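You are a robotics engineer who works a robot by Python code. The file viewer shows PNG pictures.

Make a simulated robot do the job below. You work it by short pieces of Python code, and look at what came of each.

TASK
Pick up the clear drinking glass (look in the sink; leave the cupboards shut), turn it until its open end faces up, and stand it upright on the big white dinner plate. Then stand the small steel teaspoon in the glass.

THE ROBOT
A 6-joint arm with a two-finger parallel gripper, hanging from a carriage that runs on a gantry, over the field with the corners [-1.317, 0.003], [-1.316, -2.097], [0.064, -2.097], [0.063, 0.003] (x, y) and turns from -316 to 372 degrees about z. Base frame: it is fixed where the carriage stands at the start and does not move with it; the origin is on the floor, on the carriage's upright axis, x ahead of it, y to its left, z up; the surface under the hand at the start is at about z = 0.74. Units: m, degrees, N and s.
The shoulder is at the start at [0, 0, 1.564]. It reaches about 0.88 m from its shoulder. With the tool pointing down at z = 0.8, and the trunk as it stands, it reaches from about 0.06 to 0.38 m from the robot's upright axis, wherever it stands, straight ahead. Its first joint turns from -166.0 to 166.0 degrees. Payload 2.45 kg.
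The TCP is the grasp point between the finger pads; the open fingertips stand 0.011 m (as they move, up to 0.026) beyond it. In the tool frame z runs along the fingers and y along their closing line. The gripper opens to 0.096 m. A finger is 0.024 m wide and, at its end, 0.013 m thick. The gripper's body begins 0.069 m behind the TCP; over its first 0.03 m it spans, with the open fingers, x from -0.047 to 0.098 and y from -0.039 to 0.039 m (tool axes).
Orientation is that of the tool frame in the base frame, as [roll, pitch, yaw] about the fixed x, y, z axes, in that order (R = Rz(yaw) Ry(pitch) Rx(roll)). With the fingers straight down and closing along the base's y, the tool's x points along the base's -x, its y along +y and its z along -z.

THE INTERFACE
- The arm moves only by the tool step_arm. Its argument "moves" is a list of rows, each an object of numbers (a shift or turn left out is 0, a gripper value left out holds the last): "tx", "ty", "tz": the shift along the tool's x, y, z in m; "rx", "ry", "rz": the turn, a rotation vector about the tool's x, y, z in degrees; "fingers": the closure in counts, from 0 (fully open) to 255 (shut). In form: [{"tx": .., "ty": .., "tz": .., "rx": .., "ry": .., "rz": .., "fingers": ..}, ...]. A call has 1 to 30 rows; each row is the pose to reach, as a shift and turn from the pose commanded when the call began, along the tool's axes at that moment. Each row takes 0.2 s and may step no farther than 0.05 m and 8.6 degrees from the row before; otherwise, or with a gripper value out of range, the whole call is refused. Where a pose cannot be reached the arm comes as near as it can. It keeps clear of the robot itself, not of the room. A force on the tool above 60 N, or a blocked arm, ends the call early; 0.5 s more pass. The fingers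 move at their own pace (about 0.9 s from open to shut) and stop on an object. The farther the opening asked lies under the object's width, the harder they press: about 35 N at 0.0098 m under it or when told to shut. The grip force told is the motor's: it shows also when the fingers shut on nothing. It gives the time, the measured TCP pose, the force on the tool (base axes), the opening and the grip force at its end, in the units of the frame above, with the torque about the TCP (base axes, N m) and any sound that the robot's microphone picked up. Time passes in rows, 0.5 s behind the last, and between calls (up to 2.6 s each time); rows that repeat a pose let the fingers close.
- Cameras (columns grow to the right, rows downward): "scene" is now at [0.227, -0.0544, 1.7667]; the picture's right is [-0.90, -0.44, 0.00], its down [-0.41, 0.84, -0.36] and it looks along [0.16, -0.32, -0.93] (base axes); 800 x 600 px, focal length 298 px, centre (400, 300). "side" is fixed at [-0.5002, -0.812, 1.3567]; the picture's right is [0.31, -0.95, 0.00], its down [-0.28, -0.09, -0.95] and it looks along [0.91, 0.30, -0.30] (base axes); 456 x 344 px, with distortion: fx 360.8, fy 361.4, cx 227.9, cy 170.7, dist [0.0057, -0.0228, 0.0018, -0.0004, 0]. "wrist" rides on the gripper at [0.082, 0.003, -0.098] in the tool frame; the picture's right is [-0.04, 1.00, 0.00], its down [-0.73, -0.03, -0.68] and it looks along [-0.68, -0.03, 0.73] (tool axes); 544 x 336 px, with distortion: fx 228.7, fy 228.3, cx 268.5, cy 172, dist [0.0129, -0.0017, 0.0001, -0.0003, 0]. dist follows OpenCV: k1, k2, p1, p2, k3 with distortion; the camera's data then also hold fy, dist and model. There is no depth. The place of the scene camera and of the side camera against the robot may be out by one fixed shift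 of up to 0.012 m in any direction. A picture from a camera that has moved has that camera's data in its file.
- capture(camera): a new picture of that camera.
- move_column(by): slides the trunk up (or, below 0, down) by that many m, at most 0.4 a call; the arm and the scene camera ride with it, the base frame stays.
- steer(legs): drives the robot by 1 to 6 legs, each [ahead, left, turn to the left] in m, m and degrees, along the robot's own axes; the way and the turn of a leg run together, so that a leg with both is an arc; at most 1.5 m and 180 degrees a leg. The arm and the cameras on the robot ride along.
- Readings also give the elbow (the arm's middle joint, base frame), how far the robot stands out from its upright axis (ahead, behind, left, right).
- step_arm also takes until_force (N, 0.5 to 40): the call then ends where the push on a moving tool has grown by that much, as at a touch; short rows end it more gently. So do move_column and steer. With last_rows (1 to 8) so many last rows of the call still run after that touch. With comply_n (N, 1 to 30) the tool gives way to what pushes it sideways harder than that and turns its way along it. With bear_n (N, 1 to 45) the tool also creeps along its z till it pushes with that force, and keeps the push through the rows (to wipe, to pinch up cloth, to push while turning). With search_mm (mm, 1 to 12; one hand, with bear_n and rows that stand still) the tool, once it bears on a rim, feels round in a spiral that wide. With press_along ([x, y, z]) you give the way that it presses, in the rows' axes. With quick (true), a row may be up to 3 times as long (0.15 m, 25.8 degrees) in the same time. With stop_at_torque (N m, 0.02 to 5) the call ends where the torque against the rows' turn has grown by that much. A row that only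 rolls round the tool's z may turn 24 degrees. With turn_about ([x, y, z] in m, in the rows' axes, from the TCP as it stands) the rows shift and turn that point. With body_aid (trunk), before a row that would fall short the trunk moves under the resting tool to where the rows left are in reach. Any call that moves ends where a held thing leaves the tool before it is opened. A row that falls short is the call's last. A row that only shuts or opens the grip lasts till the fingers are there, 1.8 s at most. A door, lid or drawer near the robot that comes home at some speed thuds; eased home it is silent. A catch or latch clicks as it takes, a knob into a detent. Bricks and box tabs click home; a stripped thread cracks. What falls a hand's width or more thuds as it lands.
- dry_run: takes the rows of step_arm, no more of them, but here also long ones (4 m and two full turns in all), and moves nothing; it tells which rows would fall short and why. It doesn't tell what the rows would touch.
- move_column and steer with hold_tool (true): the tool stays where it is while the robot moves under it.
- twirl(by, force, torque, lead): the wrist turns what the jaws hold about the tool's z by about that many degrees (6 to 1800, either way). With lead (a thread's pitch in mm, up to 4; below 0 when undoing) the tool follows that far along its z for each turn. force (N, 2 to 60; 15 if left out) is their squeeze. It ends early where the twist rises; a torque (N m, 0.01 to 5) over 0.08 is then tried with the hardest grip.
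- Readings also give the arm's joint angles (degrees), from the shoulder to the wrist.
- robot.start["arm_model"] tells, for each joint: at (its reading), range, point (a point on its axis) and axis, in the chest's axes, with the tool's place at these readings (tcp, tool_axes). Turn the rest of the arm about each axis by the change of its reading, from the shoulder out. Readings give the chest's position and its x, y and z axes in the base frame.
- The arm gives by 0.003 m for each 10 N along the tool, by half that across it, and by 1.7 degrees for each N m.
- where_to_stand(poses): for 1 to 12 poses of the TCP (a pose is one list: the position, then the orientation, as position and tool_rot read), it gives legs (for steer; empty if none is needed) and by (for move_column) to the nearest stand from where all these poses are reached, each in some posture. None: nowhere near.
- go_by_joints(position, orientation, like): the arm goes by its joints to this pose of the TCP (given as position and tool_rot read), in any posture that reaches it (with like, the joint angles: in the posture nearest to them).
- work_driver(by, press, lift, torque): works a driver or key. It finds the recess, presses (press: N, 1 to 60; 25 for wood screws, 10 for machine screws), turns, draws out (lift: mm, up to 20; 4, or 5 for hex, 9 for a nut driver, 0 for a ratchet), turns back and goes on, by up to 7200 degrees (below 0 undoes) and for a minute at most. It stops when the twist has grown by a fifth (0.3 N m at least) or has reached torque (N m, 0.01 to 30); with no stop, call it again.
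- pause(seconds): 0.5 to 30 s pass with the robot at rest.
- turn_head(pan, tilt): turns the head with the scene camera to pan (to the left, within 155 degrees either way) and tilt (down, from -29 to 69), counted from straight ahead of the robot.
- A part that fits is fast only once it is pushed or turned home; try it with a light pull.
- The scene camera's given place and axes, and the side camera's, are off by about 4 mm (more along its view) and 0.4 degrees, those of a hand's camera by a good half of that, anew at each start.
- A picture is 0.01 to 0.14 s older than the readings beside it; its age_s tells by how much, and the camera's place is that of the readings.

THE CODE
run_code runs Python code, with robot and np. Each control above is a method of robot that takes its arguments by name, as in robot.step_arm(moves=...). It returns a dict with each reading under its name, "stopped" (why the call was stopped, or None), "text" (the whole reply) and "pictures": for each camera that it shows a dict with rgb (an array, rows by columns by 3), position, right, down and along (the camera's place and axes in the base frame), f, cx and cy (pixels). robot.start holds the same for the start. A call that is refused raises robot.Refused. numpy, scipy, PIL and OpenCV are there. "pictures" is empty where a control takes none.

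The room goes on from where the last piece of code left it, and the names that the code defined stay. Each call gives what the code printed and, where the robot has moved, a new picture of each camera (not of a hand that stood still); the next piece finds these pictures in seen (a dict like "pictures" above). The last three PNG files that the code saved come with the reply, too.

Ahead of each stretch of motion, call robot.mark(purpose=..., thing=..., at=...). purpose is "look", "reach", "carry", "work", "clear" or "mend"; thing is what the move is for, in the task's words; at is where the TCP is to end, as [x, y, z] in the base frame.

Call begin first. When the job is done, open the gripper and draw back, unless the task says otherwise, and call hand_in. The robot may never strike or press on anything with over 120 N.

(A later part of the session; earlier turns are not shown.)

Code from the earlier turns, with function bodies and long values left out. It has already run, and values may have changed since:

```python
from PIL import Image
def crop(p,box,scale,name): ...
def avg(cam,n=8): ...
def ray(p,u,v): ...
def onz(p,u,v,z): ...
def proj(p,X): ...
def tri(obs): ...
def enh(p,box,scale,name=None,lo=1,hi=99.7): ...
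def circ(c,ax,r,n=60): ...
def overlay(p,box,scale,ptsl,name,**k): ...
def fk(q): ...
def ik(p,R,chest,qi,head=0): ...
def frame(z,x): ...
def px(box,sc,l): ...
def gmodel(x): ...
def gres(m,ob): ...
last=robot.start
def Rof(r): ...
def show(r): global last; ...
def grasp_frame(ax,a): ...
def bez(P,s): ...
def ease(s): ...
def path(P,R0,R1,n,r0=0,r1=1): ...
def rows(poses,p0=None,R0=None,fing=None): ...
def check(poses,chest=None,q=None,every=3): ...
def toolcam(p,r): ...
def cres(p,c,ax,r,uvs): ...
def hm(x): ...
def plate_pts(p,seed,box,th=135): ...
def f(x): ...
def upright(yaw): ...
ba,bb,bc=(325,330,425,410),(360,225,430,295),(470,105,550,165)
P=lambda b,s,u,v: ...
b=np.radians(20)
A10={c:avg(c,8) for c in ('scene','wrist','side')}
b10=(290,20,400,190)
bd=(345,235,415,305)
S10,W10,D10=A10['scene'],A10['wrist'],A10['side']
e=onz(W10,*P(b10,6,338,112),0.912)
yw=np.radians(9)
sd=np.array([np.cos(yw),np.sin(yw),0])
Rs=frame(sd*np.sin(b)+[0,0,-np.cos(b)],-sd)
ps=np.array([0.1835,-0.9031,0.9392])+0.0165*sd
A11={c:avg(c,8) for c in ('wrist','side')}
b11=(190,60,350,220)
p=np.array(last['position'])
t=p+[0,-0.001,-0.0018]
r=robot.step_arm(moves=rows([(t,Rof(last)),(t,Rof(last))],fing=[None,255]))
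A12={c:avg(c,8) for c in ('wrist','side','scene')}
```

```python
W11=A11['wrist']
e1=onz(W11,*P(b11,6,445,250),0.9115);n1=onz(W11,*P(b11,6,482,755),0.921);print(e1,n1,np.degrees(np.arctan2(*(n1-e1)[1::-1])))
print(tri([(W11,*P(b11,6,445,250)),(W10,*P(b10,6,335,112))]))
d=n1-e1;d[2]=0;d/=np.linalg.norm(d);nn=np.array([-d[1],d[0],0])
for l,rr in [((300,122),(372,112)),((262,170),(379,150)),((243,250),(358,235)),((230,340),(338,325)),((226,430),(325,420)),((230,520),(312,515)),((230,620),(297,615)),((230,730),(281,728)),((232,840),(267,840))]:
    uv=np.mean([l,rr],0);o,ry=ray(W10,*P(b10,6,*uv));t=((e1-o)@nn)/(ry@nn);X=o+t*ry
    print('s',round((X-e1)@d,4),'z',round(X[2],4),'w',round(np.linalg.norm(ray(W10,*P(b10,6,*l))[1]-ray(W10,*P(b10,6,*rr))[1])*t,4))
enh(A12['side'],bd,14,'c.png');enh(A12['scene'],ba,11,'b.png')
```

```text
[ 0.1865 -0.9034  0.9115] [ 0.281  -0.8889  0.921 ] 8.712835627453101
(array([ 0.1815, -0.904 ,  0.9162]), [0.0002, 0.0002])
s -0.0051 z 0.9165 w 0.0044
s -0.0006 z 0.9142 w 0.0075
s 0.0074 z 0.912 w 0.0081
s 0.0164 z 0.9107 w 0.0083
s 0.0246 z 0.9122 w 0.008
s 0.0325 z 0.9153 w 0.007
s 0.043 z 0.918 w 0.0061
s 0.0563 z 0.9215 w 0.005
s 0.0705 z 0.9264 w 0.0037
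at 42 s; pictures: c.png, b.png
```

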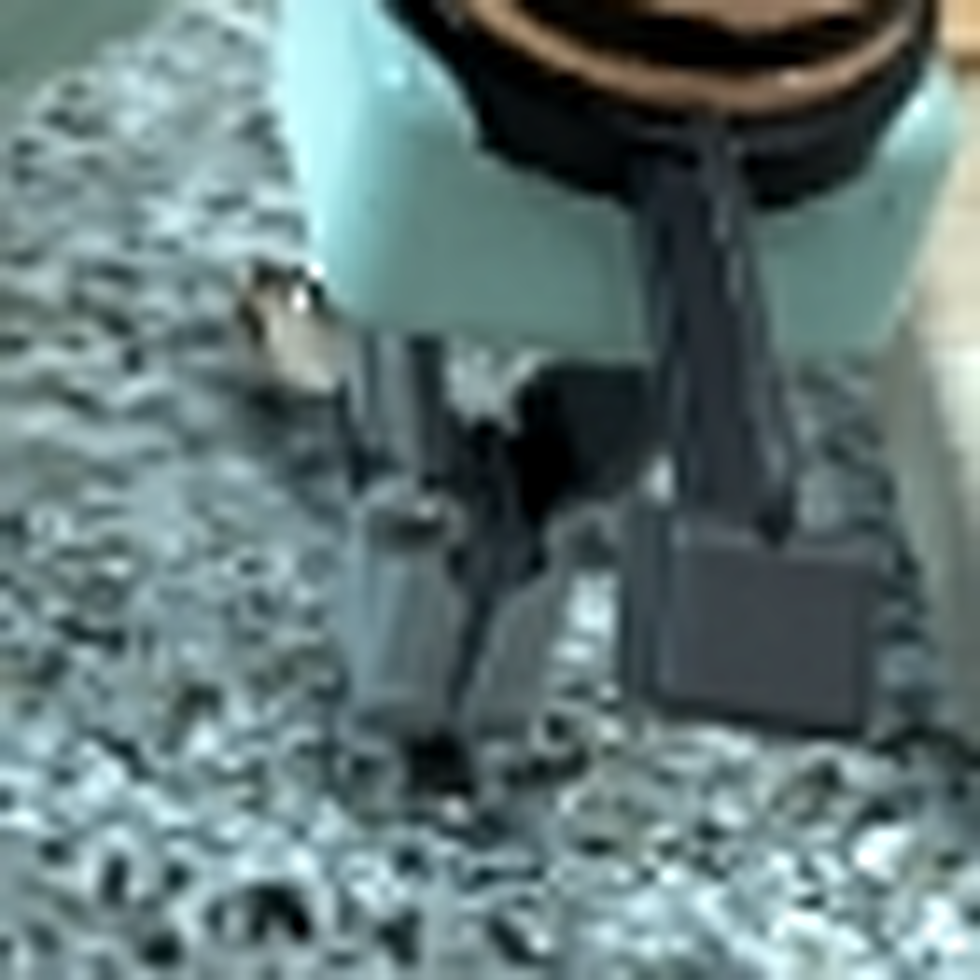

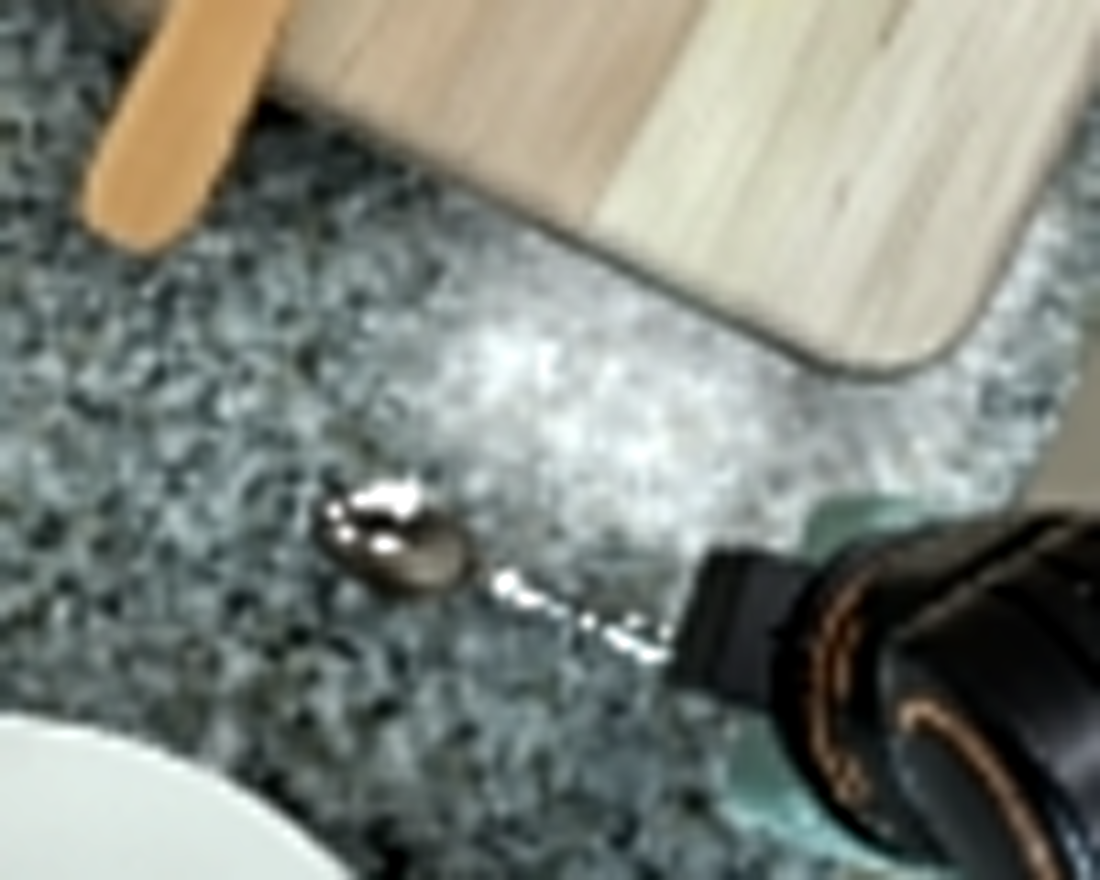

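```python
b=np.radians(8);yw=np.radians(8.7);sd=np.array([np.cos(yw),np.sin(yw),0])
Rs=frame(sd*np.sin(b)+[0,0,-np.cos(b)],-sd)
ps=np.array([0.2218,-0.8978,0.938])
robot.mark(purpose='mend',thing='small steel teaspoon',at=ps.round(4).tolist())
p=np.array(last['position'])
r=robot.step_arm(moves=rows(path([p,p+[0,0,0.012],ps+[-0.008,0,0.014],ps+[0,0,0.005]],Rof(last),Rs,6,0.15,1),fing=178));show(r)
if not r['stopped']:
    p=np.array(last['position'])
    r=robot.step_arm(moves=rows([(p+[0,0,-0.001*i],Rof(last)) for i in range(1,11)]),until_force=4);show(r)
A13={c:avg(c,8) for c in ('wrist',)}
enh(A13['wrist'],b11,6,'a.png')
```

```text
rows 6 max step 0.0057 2.9
{'stopped': None, 'time': 43.3, 'position': [0.2213, -0.8972, 0.9431], 'tool_rot': [180.0, 8.1, -171.5], 'wrist_force': [-0.5, 0.3, 0.1], 'ft_torque': [-0.02, 0.03, 0.01], 'gripper_width': 0.0288, 'gripper_force': 0.1, 'joint angles': [22.0, -9.4, 0.0, 97.6, 4.1, -81.3, -30.6], 'elbow': [-0.0887, -0.7895, 1.2064], 'chest position': [-0.0707, -0.7993, 1.5635], 'robot x, y, heading': [-0.07, -0.7995, 0.5]}
  >> joints allow a turn about the tool's z of: [200.0, -140.0]
rows 10 max step 0.001 0
{'stopped': "stopped in row 8: the force on the tool changed by as much as was asked; the commanded pose now lies on the row's line, as far along as the tool got", 'time': 45.4, 'position': [0.2207, -0.8984, 0.9379], 'tool_rot': [179.9, 8.1, -171.5], 'wrist_force': [0.0, -0.3, -0.1], 'ft_torque': [-0.05, 0.02, -0.01], 'gripper_width': 0.0288, 'gripper_force': 0.1, 'joint angles': [22.0, -9.2, 0.0, 96.5, 4.2, -80.2, -30.7], 'elbow': [-0.0876, -0.7918, 1.2074], 'chest position': [-0.0708, -0.7993, 1.5634], 'robot x, y, heading': [-0.07, -0.7996, 0.5]}
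  >> joints allow a turn about the tool's z of: [200.0, -140.0]
  >> stopped in row 8: the force on the tool changed by as much as was asked; the commanded pose now lies on the row's line, as far along as the tool got
at 45 s; pictures: scene, wrist, side, a.png
```

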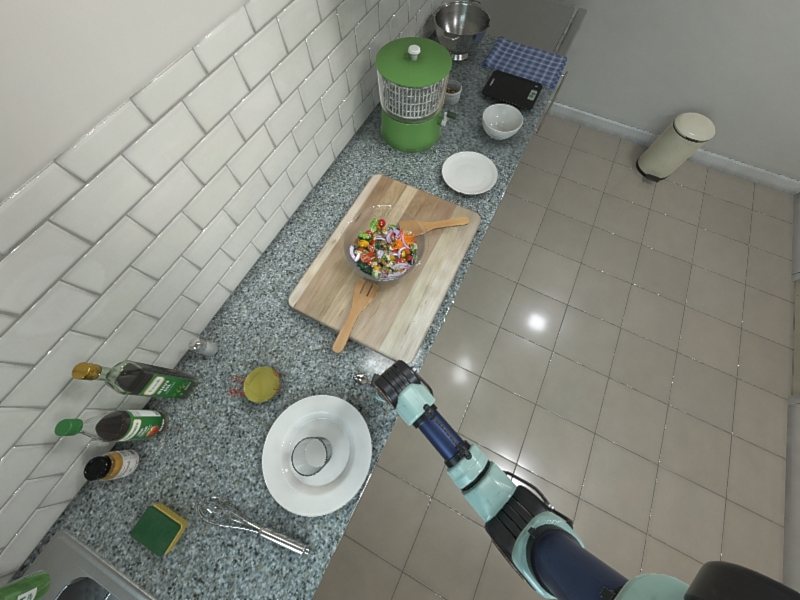

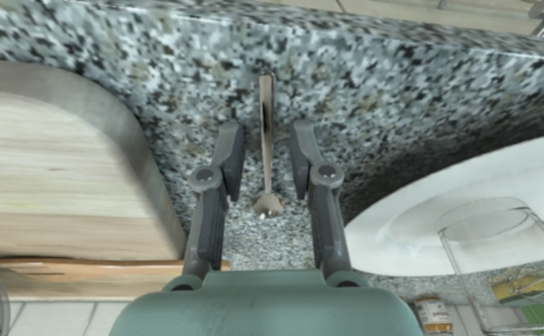

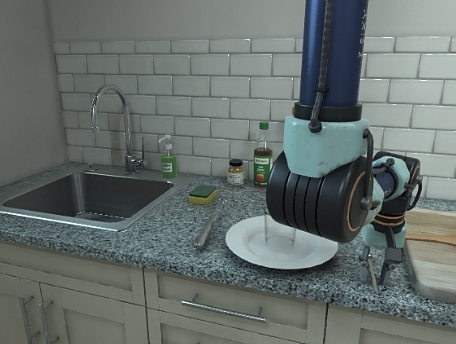

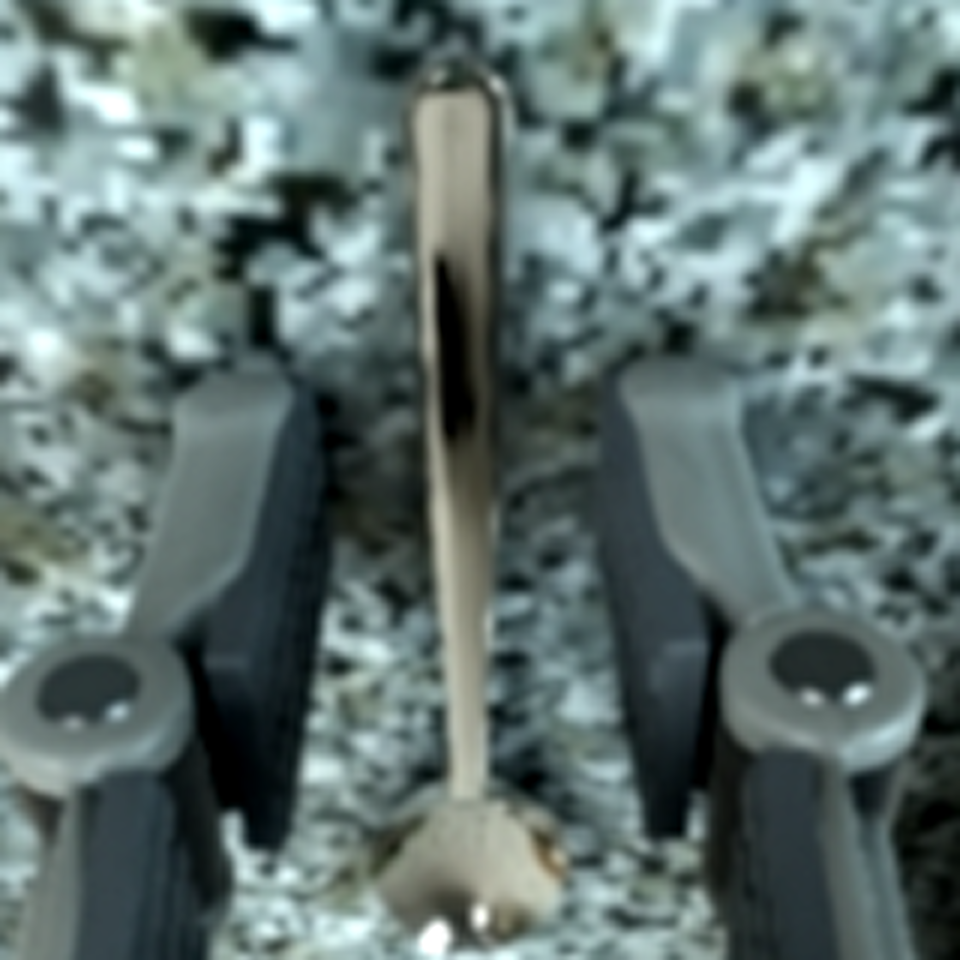

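```python
G13=dict(last)
robot.mark(purpose='reach',thing='small steel teaspoon',at=last['position'])
r=robot.step_arm(moves=[dict(tz=0.0004,fingers=255)]);show(r)
A14={c:avg(c,8) for c in ('wrist','side','scene')};G14=dict(last)
enh(A14['wrist'],(190,60,350,230),6,'a.png');enh(A14['side'],bd,14,'c.png')
```

```text
{'stopped': None, 'time': 46.2, 'position': [0.2207, -0.8984, 0.9379], 'tool_rot': [180.0, 8.1, -171.5], 'wrist_force': [-0.3, -0.5, 0.8], 'ft_torque': [-0.01, 0.02, 0.02], 'gripper_width': 0.0084, 'gripper_force': 34.3, 'joint angles': [22.0, -9.2, 0.0, 96.5, 4.2, -80.3, -30.7], 'elbow': [-0.0876, -0.7918, 1.2074], 'chest position': [-0.0708, -0.7993, 1.5635], 'robot x, y, heading': [-0.07, -0.7996, 0.5]}
  >> joints allow a turn about the tool's z of: [200.0, -140.0]
at 46 s; pictures: scene, wrist, side, a.png, c.png
```

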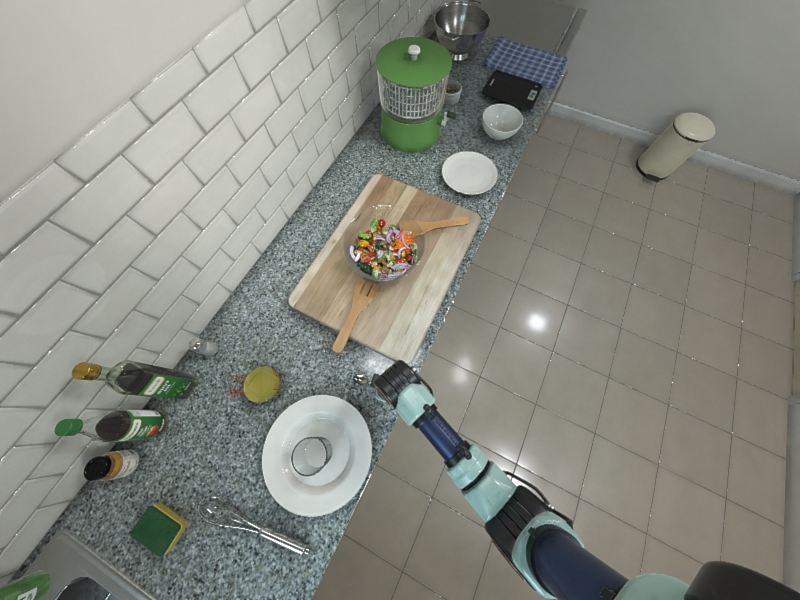

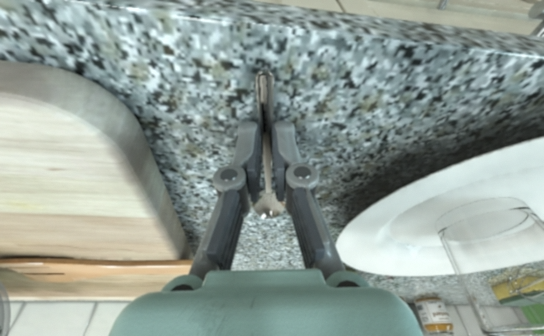

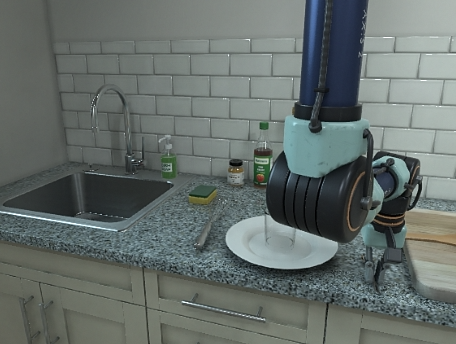

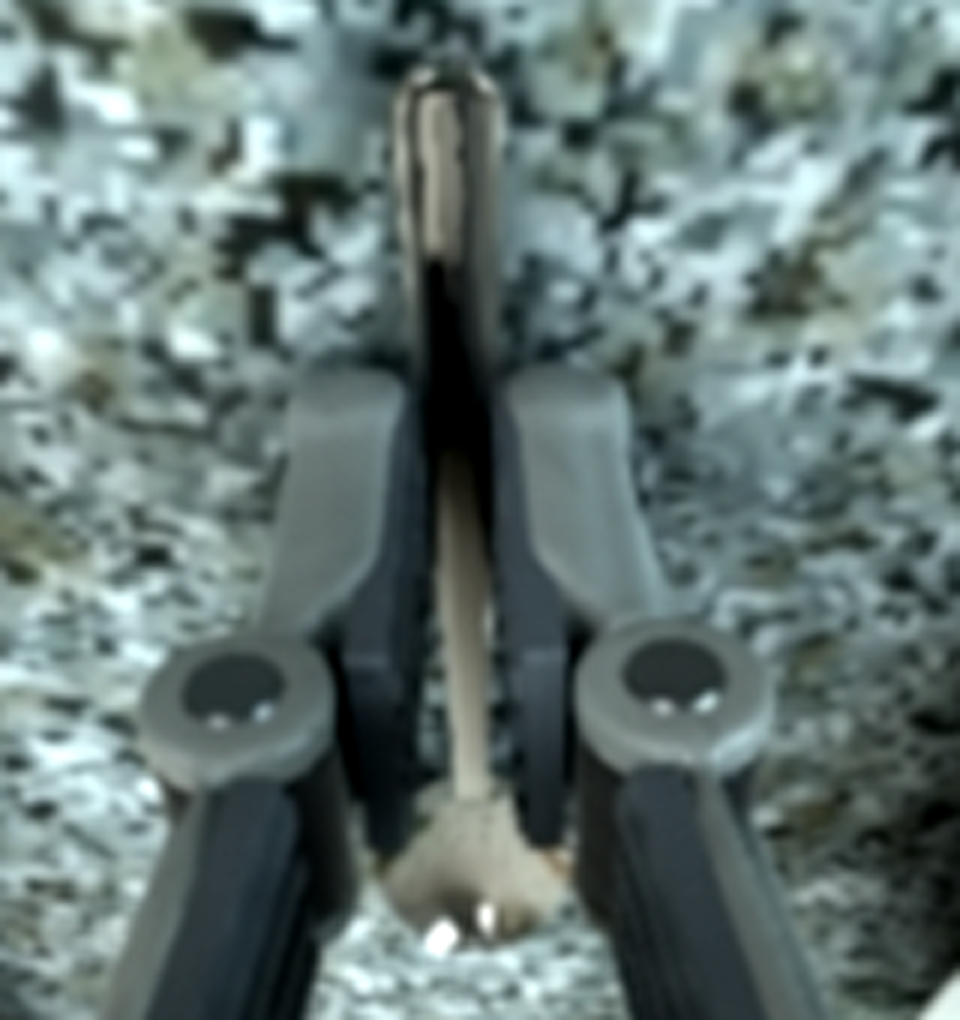

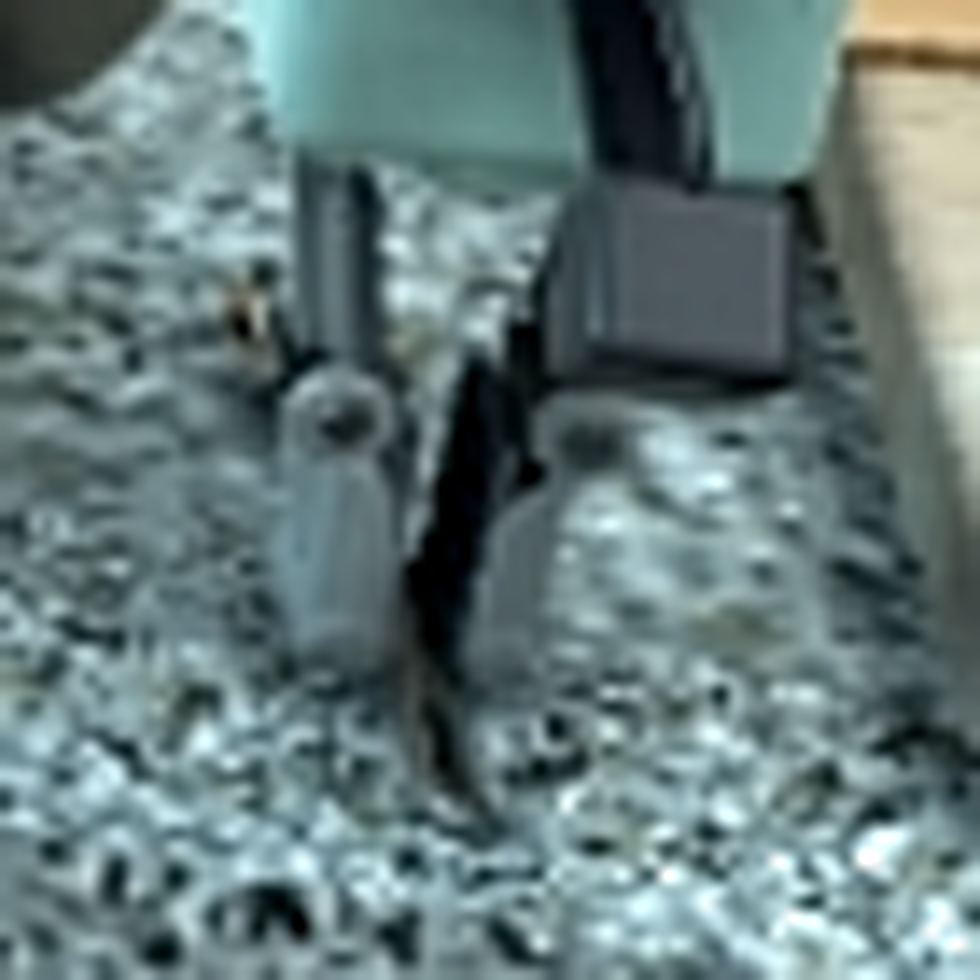

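```python
R=Rof(last);p=np.array(last['position'])
tipT=R.T@(np.array([0.319,-0.8825,0.920])-p);endT=R.T@(np.array([0.1825,-0.9045,0.914])-p);print(tipT,endT)
print(proj(A14['wrist'],np.array([[0.319,-0.8825,0.920],[0.1825,-0.9045,0.914]])))
robot.mark(purpose='carry',thing='small steel teaspoon',at=[0.301,-0.675,1.02])
r=robot.step_arm(moves=rows(path([p,p+[0,0,0.035],p+[0.015,0.008,0.07]],R,R,6)));show(r)
A15={c:avg(c,8) for c in ('wrist','side','scene')}
Image.fromarray(np.concatenate([enh(A14['wrist'],(210,60,330,230),6),enh(A15['wrist'],(210,60,330,230),6)],1)).save('a.png')
```

```text
[-0.0961  0.0012  0.0318] [ 0.0417 -0.0004  0.0182]
[[272.666  217.27  ]
 [261.7186  71.3348]]
rows 6 max step 0.0149 0.0
{'stopped': None, 'time': 47.9, 'position': [0.2365, -0.8876, 1.0081], 'tool_rot': [179.9, 8.1, -171.5], 'wrist_force': [-0.6, 0.0, -1.0], 'ft_torque': [-0.03, 0.01, 0.02], 'gripper_width': 0.0084, 'gripper_force': 35.2, 'joint angles': [19.2, -8.1, 0.0, 108.5, 3.8, -93.2, -27.0], 'elbow': [-0.0827, -0.7935, 1.2093], 'chest position': [-0.0708, -0.7992, 1.5635], 'robot x, y, heading': [-0.07, -0.7995, 0.5]}
  >> joints allow a turn about the tool's z of: [190.0, -140.0]
at 48 s; pictures: scene, wrist, side, a.png
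```

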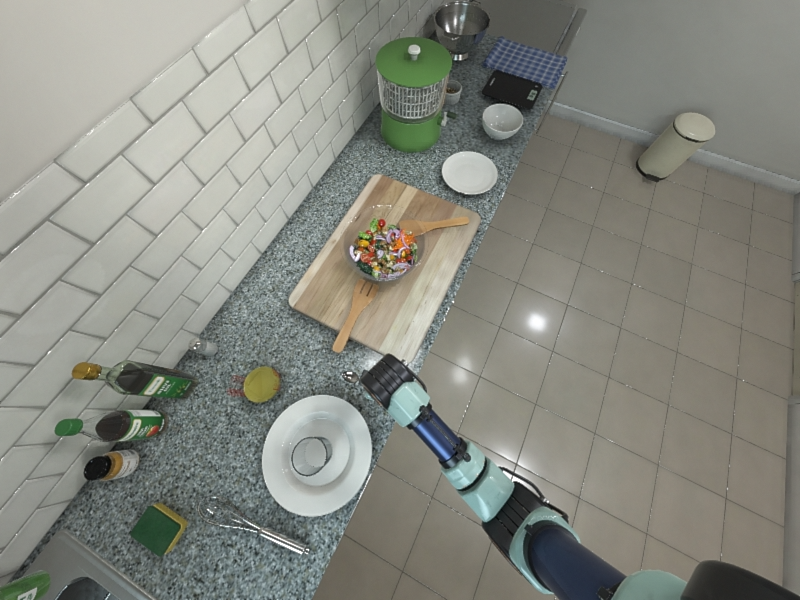

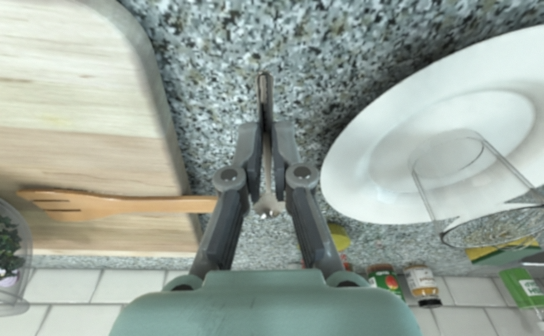

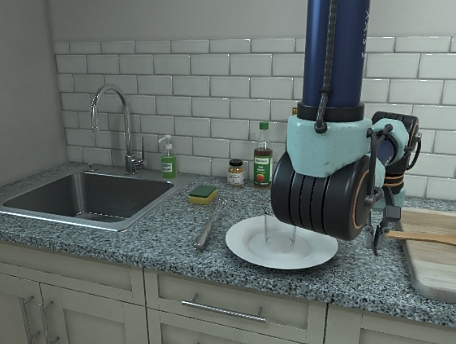

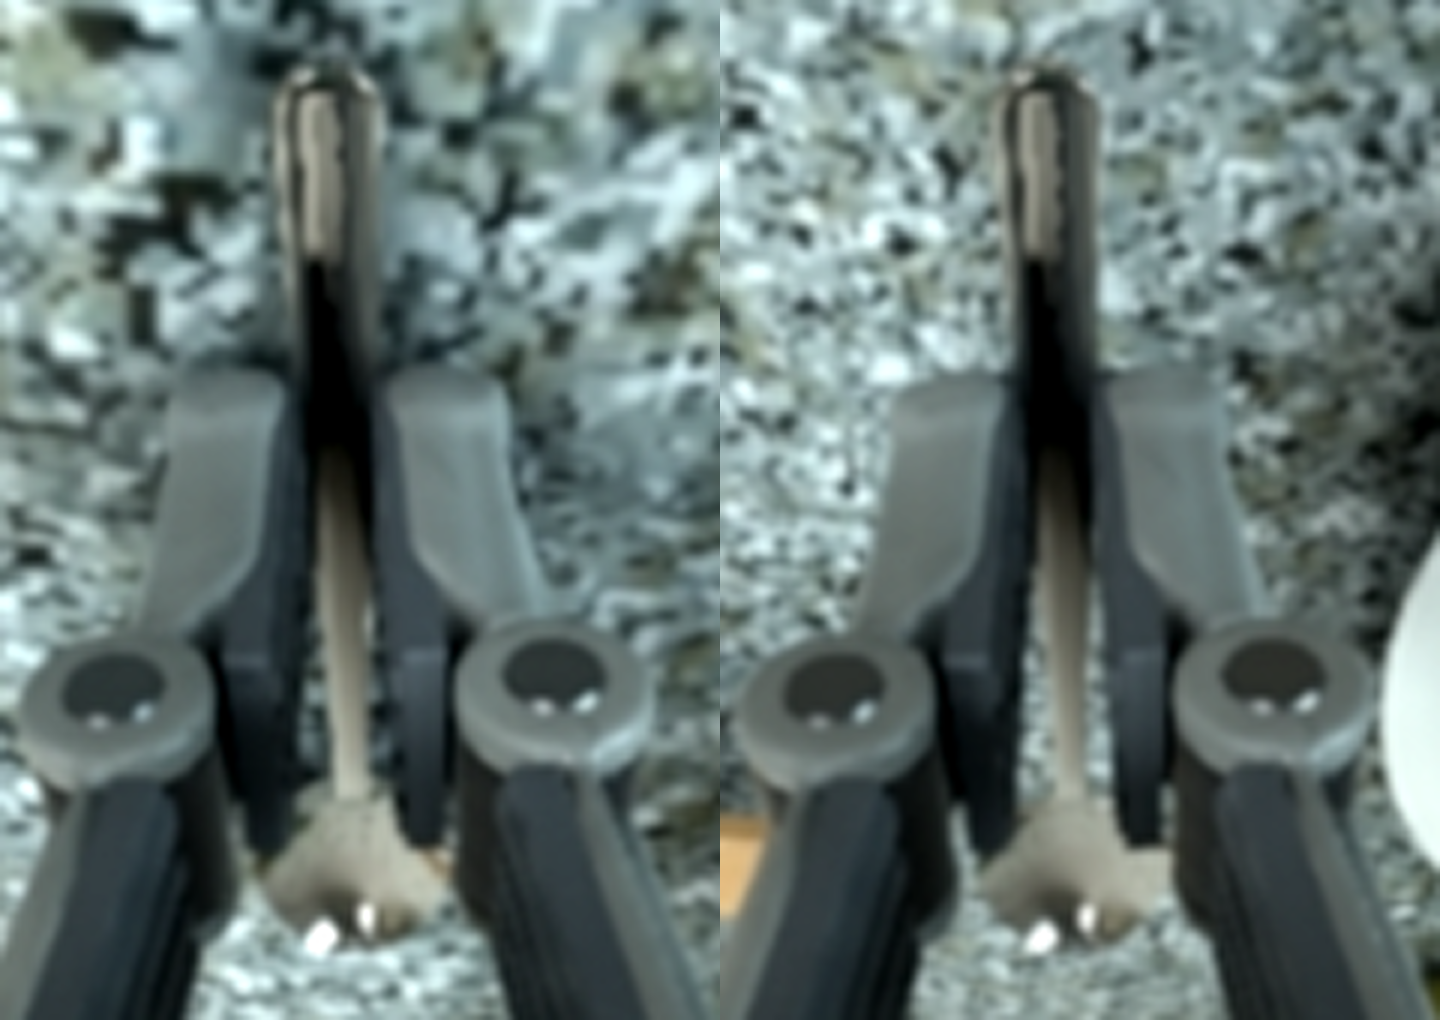

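```python
gc=np.array([0.3012,-0.6845,0.0]);zr=1.0065;zf=0.925
th=np.radians(33);Ri=frame([0,np.cos(th),-np.sin(th)],[0,0,1])
tip_pre=gc+[0,-0.010,zr+0.02];p_pre=tip_pre-Ri@tipT;print(p_pre)
p=np.array(last['position'])
pa=path([p,p+[0.012,0.04,0.05],p_pre+[-0.02,-0.09,0.015],p_pre],Rof(last),Ri,20,0,0.92)
check(pa,every=2)
for pp,RR in pa[::2]:
    t=pp+RR@tipT;print(t.round(3),round(np.linalg.norm((t-gc)[:2]),3))
rw=rows(pa)
```

```text
[ 0.3    -0.6688  1.1244]
0 [ 0.238 -0.884  1.012] [ 18.  -7.   0. 108.   4. -96. -23.] err 0.0 elb [-0.077 -0.797  1.208] j5 [ 0.021 -0.83   1.191] wr [ 0.213 -0.893  1.233]
2 [ 0.241 -0.873  1.025] [  18.   -4.    0.  107.    7. -103.  -14.] err 0.0 elb [-0.057 -0.804  1.208] j5 [ 0.041 -0.835  1.196] wr [ 0.233 -0.896  1.245]
4 [ 0.246 -0.858  1.041] [  17.    0.    0.  106.   11. -111.   -2.] err 0.0 elb [-0.033 -0.811  1.21 ] j5 [ 0.066 -0.842  1.202] wr [ 0.255 -0.901  1.259]
6 [ 0.253 -0.837  1.061] [  17.    3.    0.  104.   17. -115.   13.] err 0.0111 elb [-0.019 -0.815  1.212] j5 [ 0.08  -0.845  1.205] wr [ 0.27  -0.903  1.265]
7 [ 0.257 -0.824  1.071] [  17.    3.    0.  103.   22. -115.   22.] err 0.0203 elb [-0.016 -0.816  1.212] j5 [ 0.083 -0.846  1.205] wr [ 0.273 -0.903  1.265]
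8 [ 0.261 -0.811  1.081] [  17.    4.    0.  103.   27. -115.   30.] err 0.0268 elb [-0.013 -0.816  1.213] j5 [ 0.087 -0.846  1.206] wr [ 0.277 -0.903  1.264]
9 [ 0.265 -0.797  1.091] [  16.    5.    0.  102.   32. -115.   40.] err 0.0303 elb [-0.009 -0.817  1.214] j5 [ 0.09  -0.847  1.206] wr [ 0.281 -0.903  1.264]
10 [ 0.27  -0.782  1.099] [  16.    5.    0.  101.   37. -115.   49.] err 0.0303 elb [-0.005 -0.818  1.214] j5 [ 0.094 -0.847  1.206] wr [ 0.285 -0.902  1.264]
11 [ 0.274 -0.767  1.107] [  16.    6.    0.  100.   42. -115.   58.] err 0.0269 elb [-0.001 -0.819  1.215] j5 [ 0.099 -0.847  1.207] wr [ 0.29  -0.9    1.264]
12 [ 0.279 -0.752  1.114] [  15.    7.    0.   99.   46. -115.   66.] err 0.0206 elb [ 0.003 -0.819  1.216] j5 [ 0.103 -0.846  1.208] wr [ 0.295 -0.898  1.264]
13 [ 0.283 -0.737  1.119] [  14.    7.    0.   99.   50. -115.   74.] err 0.012 elb [ 0.007 -0.819  1.217] j5 [ 0.107 -0.845  1.208] wr [ 0.3   -0.895  1.264]
14 [ 0.287 -0.723  1.123] [  14.    8.    0.   98.   53. -115.   80.] err 0.0018 elb [ 0.011 -0.819  1.218] j5 [ 0.111 -0.844  1.209] wr [ 0.305 -0.891  1.264]
16 [ 0.293 -0.697  1.126] [  12.    6.    0.   98.   57. -110.   91.] err 0.0 elb [ 0.003 -0.815  1.216] j5 [ 0.104 -0.836  1.204] wr [ 0.301 -0.878  1.254]
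18 [ 0.298 -0.677  1.125] [  10.    5.    0.   97.   59. -105.   96.] err 0.0 elb [-0.002 -0.811  1.215] j5 [ 0.099 -0.828  1.2  ] wr [ 0.298 -0.862  1.246]
19 [ 0.3   -0.669  1.124] [   9.    5.    0.   97.   59. -104.   96.] err 0.0 elb [-0.001 -0.81   1.215] j5 [ 0.1   -0.825  1.2  ] wr [ 0.3   -0.855  1.245]
[ 0.336 -0.872  0.992] 0.191
[ 0.338 -0.873  0.997] 0.192
[ 0.339 -0.869  1.003] 0.189
[ 0.337 -0.861  1.009] 0.18
[ 0.331 -0.844  1.016] 0.163
[ 0.324 -0.82   1.023] 0.138
[ 0.315 -0.79   1.027] 0.107
[ 0.307 -0.757  1.03 ] 0.073
[ 0.301 -0.726  1.029] 0.042
[ 0.299 -0.702  1.028] 0.018
rows 20 max step 0.0177 7.68
at 48 s; pictures: none, as the robot has not moved
```

```python
ss=np.linspace(0,1,8)[:,None];spT=tipT+(endT-tipT)*ss
def clear(pa):
    m=9
    for pp,RR in pa:
        X=pp+spT@RR.T;d=np.maximum(np.linalg.norm((X-gc)[:,:2],axis=1)-0.04,0);h=np.maximum(X[:,2]-zr,0);m=min(m,np.hypot(d,h).min())
    return m
for c1,c2 in [([-0.01,0.05,0.035],[-0.06,-0.07,0.005]),([-0.02,0.06,0.035],[-0.07,-0.06,0.01]),([-0.01,0.07,0.03],[-0.06,-0.05,0.012]),([0,0.06,0.025],[-0.04,-0.06,0.005])]:
    pa=path([p,p+c1,p_pre+c2,p_pre],Rof(last),Ri,20,0,0.95)
    q=last['joint angles'];j6=0;em=0
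    for pp,RR in pa:
        q,e,_=ik(pp,RR,np.array(last['chest position']),q);j6=min(j6,q[5]);em=max(em,e)
    print(c1,c2,round(j6,1),round(em,4),round(clear(pa),4))
```

```text
[-0.01, 0.05, 0.035] [-0.06, -0.07, 0.005] -115.0 0.0264 0.02
[-0.02, 0.06, 0.035] [-0.07, -0.06, 0.01] -115.0 0.0263 0.02
[-0.01, 0.07, 0.03] [-0.06, -0.05, 0.012] -115.0 0.0228 0.02
[0, 0.06, 0.025] [-0.04, -0.06, 0.005] -115.0 0.0209 0.02
at 48 s; pictures: none, as the robot has not moved
```

```python
chs=np.array(last['chest position'])
qa,_,_=ik(p,Rof(last),chs,last['joint angles']);qb,e,_=ik(p_pre,Ri,chs,[9,5,0,97,59,-104,96]);print(qa,qb,e)
def jpath(n,k,bump):
    out=[];qs=[]
    for i in range(1,n+1):
        s=ease(i/n);q=qa+(qb-qa)*s;w=4*s*(1-s)
        q[0]+=k*w;q[3]+=bump*w;q[5]-=bump*w*0.5
        a,Rr,_=fk(q);out.append((a+chs,Rr));qs.append(q)
    return out,np.array(qs)
for k,bump in[(0,0),(3,2),(5,3),(3,4)]:
    pa,qs=jpath(20,k,bump);print(k,bump,qs[:,5].min().round(1),round(clear(pa),4))
pa,qs=jpath(20,3,3)
for pp,RR in pa[1::2]:
    t=pp+RR@tipT;print(pp.round(3),t.round(3),round(np.linalg.norm((t-gc)[:2]),3))
rw=rows(pa)
```

```text
[ 18.6647  -8.1011   0.     108.6072   3.7831 -93.3273 -26.7155] [   8.5065    5.4971    0.       97.0545   58.6804 -103.8514   96.1183] 1.57521908979499e-08
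0 0 -103.9 0.0051
3 2 -103.9 0.0126
5 3 -103.9 0.0138
3 4 -103.9 0.015
[ 0.245 -0.877  1.014] [ 0.344 -0.871  0.997] 0.192
[ 0.255 -0.86   1.022] [ 0.355 -0.87   1.005] 0.193
[ 0.267 -0.84   1.032] [ 0.363 -0.865  1.011] 0.19
[ 0.279 -0.815  1.045] [ 0.367 -0.853  1.014] 0.181
[ 0.288 -0.788  1.059] [ 0.366 -0.835  1.013] 0.163
[ 0.296 -0.76   1.074] [ 0.359 -0.808  1.012] 0.136
[ 0.3   -0.732  1.09 ] [ 0.346 -0.777  1.012] 0.103
[ 0.301 -0.706  1.104] [ 0.331 -0.745  1.015] 0.067
[ 0.301 -0.684  1.116] [ 0.315 -0.716  1.02 ] 0.034
[ 0.3   -0.669  1.124] [ 0.301 -0.695  1.027] 0.01
rows 20 max step 0.0165 7.38
at 48 s; pictures: none, as the robot has not moved
```

```python
pa,_=jpath(20,3,3)
pa=[(pp+[0,0,0.012*6.75*ease((i+1)/20)**2*(1-ease((i+1)/20))],RR) for i,(pp,RR) in enumerate(pa)]
q=qa;j6=0;em=0
for pp,RR in pa:
    q,e,_=ik(pp,RR,chs,q);j6=min(j6,q[5]);em=max(em,e)
print(j6,em,clear(pa))
assert j6>-112 and clear(pa)>0.018
robot.mark(purpose='carry',thing='small steel teaspoon',at=(gc+[0,-0.026,zf]-Ri@tipT).round(4).tolist())
r=robot.step_arm(moves=rows(pa));show(r)
A16={c:avg(c,8) for c in ('wrist','side','scene')}
def spn(): return np.array(last['position'])+spT@Rof(last).T
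gl=[circ(gc+[0,0,zr],[0,0,1],0.04,40),circ(gc+[0,0,zf],[0,0,1],0.0334,40)]
overlay(A16['wrist'],(170,60,370,290),4.5,gl+[spn()],'a.png')
overlay(A16['side'],(235,150,335,270),9,gl+[spn()],'b.png')
```

```text
-104.0661652614479 2.9333004813441606e-10 0.018360505230350377
rows 20 max step 0.0171 7.38
{'stopped': None, 'time': 52.2, 'position': [0.301, -0.6704, 1.1241], 'tool_rot': [179.9, -56.8, 89.8], 'wrist_force': [-0.2, 0.7, -0.3], 'ft_torque': [0.0, 0.01, 0.04], 'gripper_width': 0.0084, 'gripper_force': 35.1, 'joint angles': [9.2, 5.5, 0.0, 97.0, 58.5, -103.8, 95.9], 'elbow': [0.0013, -0.8089, 1.215], 'chest position': [-0.0707, -0.7992, 1.5635], 'robot x, y, heading': [-0.07, -0.7995, 0.5]}
  >> joints allow a turn about the tool's z of: [70.0, -260.0]
at 52 s; pictures: scene, wrist, side, a.png, b.png
```

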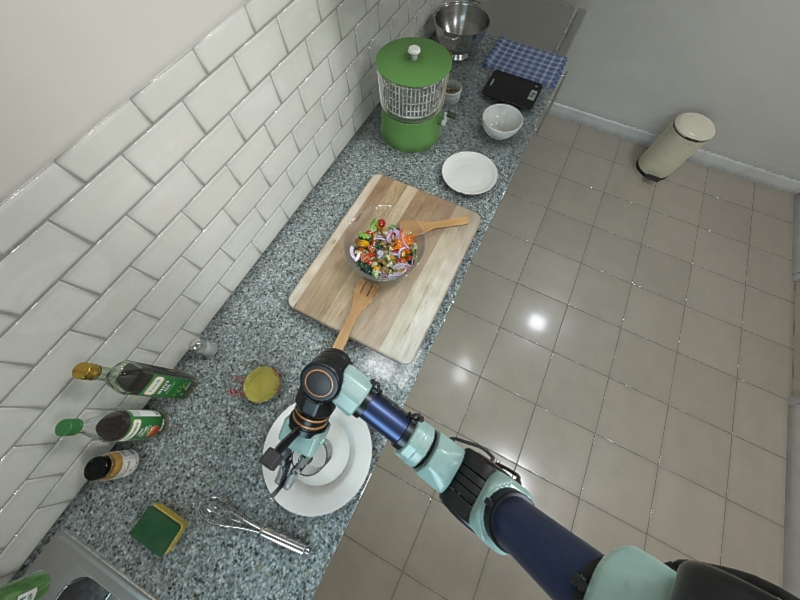

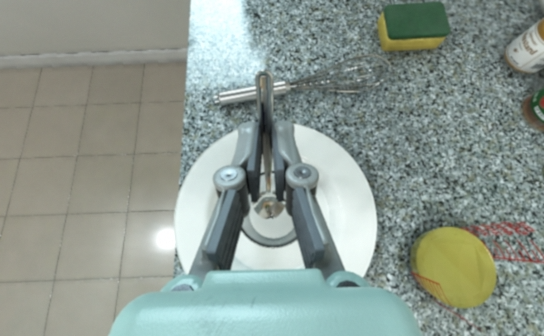

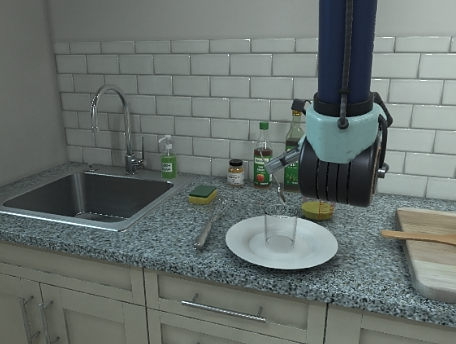

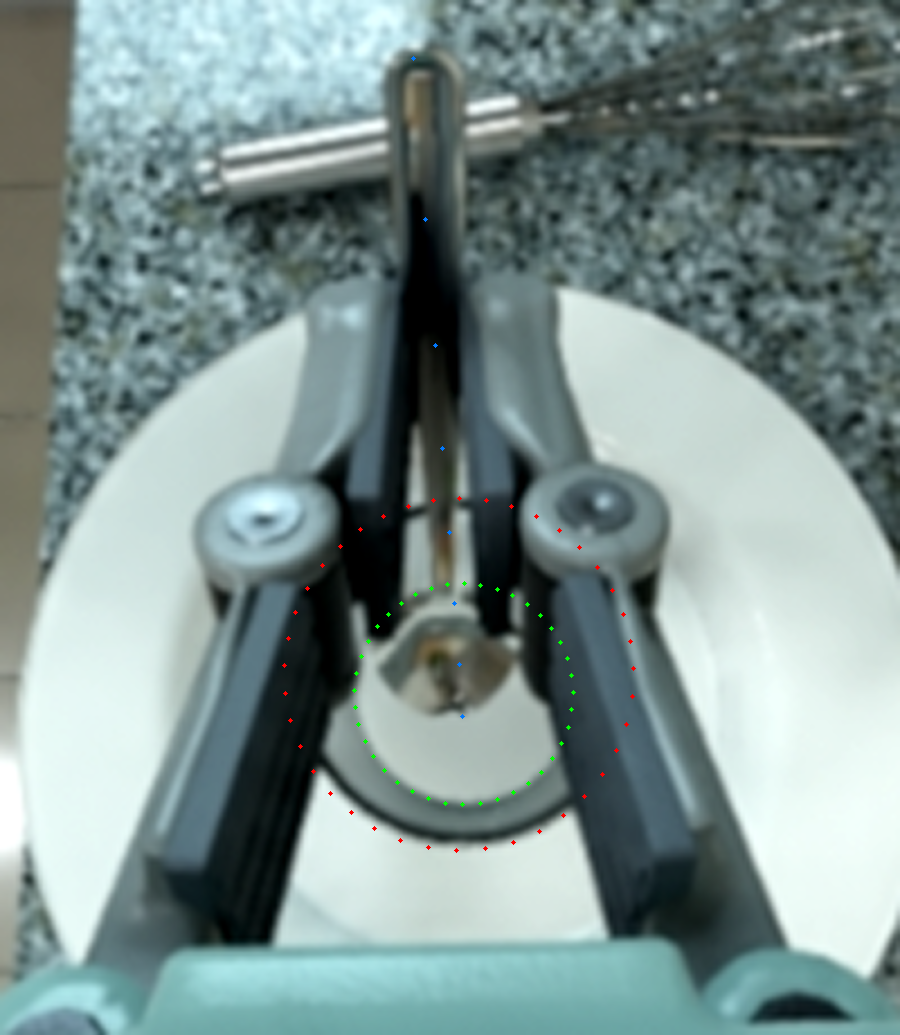

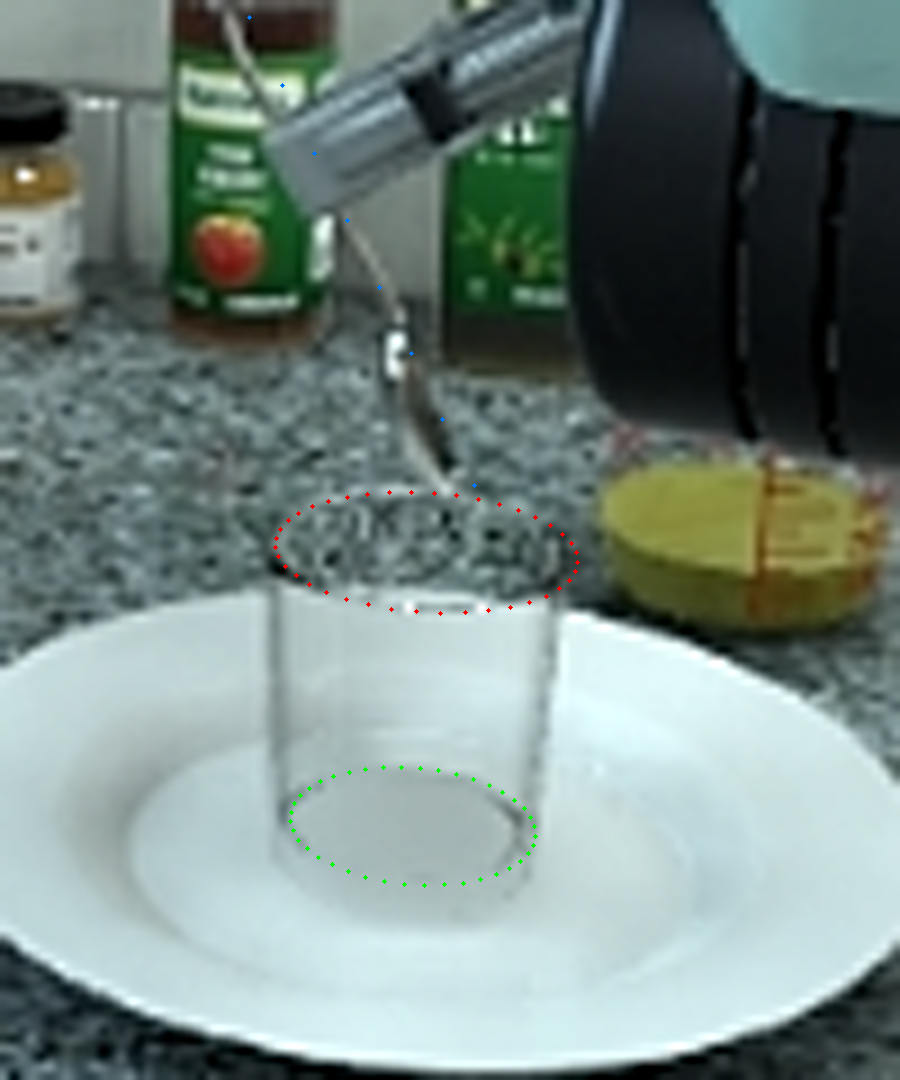

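```python
pe=gc+[0.0005,-0.026,zf]-Ri@tipT;print(pe)
robot.mark(purpose='carry',thing='small steel teaspoon',at=pe.round(4).tolist())
r=robot.step_arm(moves=rows(path([last['position'],pe+[0,0,0.010]],Rof(last),Ri,9)));show(r)
if not r['stopped']:
    p=np.array(last['position']);n=int(round((p[2]-pe[2])/0.001))
    r=robot.step_arm(moves=rows([(p+[0,0,-0.001*i],Rof(last)) for i in range(1,n+1)]),until_force=1.5);show(r)
A17={c:avg(c,8) for c in ('wrist','side','scene')}
overlay(A17['wrist'],(170,60,370,290),4.5,gl+[spn()],'a.png')
overlay(A17['side'],(245,175,335,265),12,[spn()],'b.png')
```

```text
[ 0.3005 -0.6848  1.0229]
rows 9 max step 0.0128 0.05
{'stopped': None, 'time': 54.3, 'position': [0.3006, -0.6852, 1.0319], 'tool_rot': [179.8, -57.1, 90.1], 'wrist_force': [-0.5, 0.1, -0.6], 'ft_torque': [0.0, -0.01, -0.03], 'gripper_width': 0.0084, 'gripper_force': 34.8, 'joint angles': [11.3, 6.7, 0.0, 78.1, 56.0, -96.2, 79.6], 'elbow': [0.0043, -0.8131, 1.2148], 'chest position': [-0.0708, -0.7992, 1.5635], 'robot x, y, heading': [-0.07, -0.7996, 0.5]}
  >> joints allow a turn about the tool's z of: [90.0, -250.0]
rows 9 max step 0.001 0
{'stopped': "stopped in row 8: the force on the tool changed by as much as was asked; the commanded pose now lies on the row's line, as far along as the tool got", 'time': 56.4, 'position': [0.3006, -0.6845, 1.025], 'tool_rot': [179.9, -57.0, 90.0], 'wrist_force': [0.4, 0.1, 0.0], 'ft_torque': [-0.01, 0.0, 0.01], 'gripper_width': 0.0084, 'gripper_force': 34.8, 'joint angles': [11.3, 7.0, 0.0, 76.6, 55.9, -95.5, 78.6], 'elbow': [0.0088, -0.8146, 1.2147], 'chest position': [-0.0708, -0.7993, 1.5634], 'robot x, y, heading': [-0.07, -0.7996, 0.5]}
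  >> joints allow a turn about the tool's z of: [90.0, -250.0]
  >> stopped in row 8: the force on the tool changed by as much as was asked; the commanded pose now lies on the row's line, as far along as the tool got
at 56 s; pictures: scene, wrist, side, a.png, b.png
```

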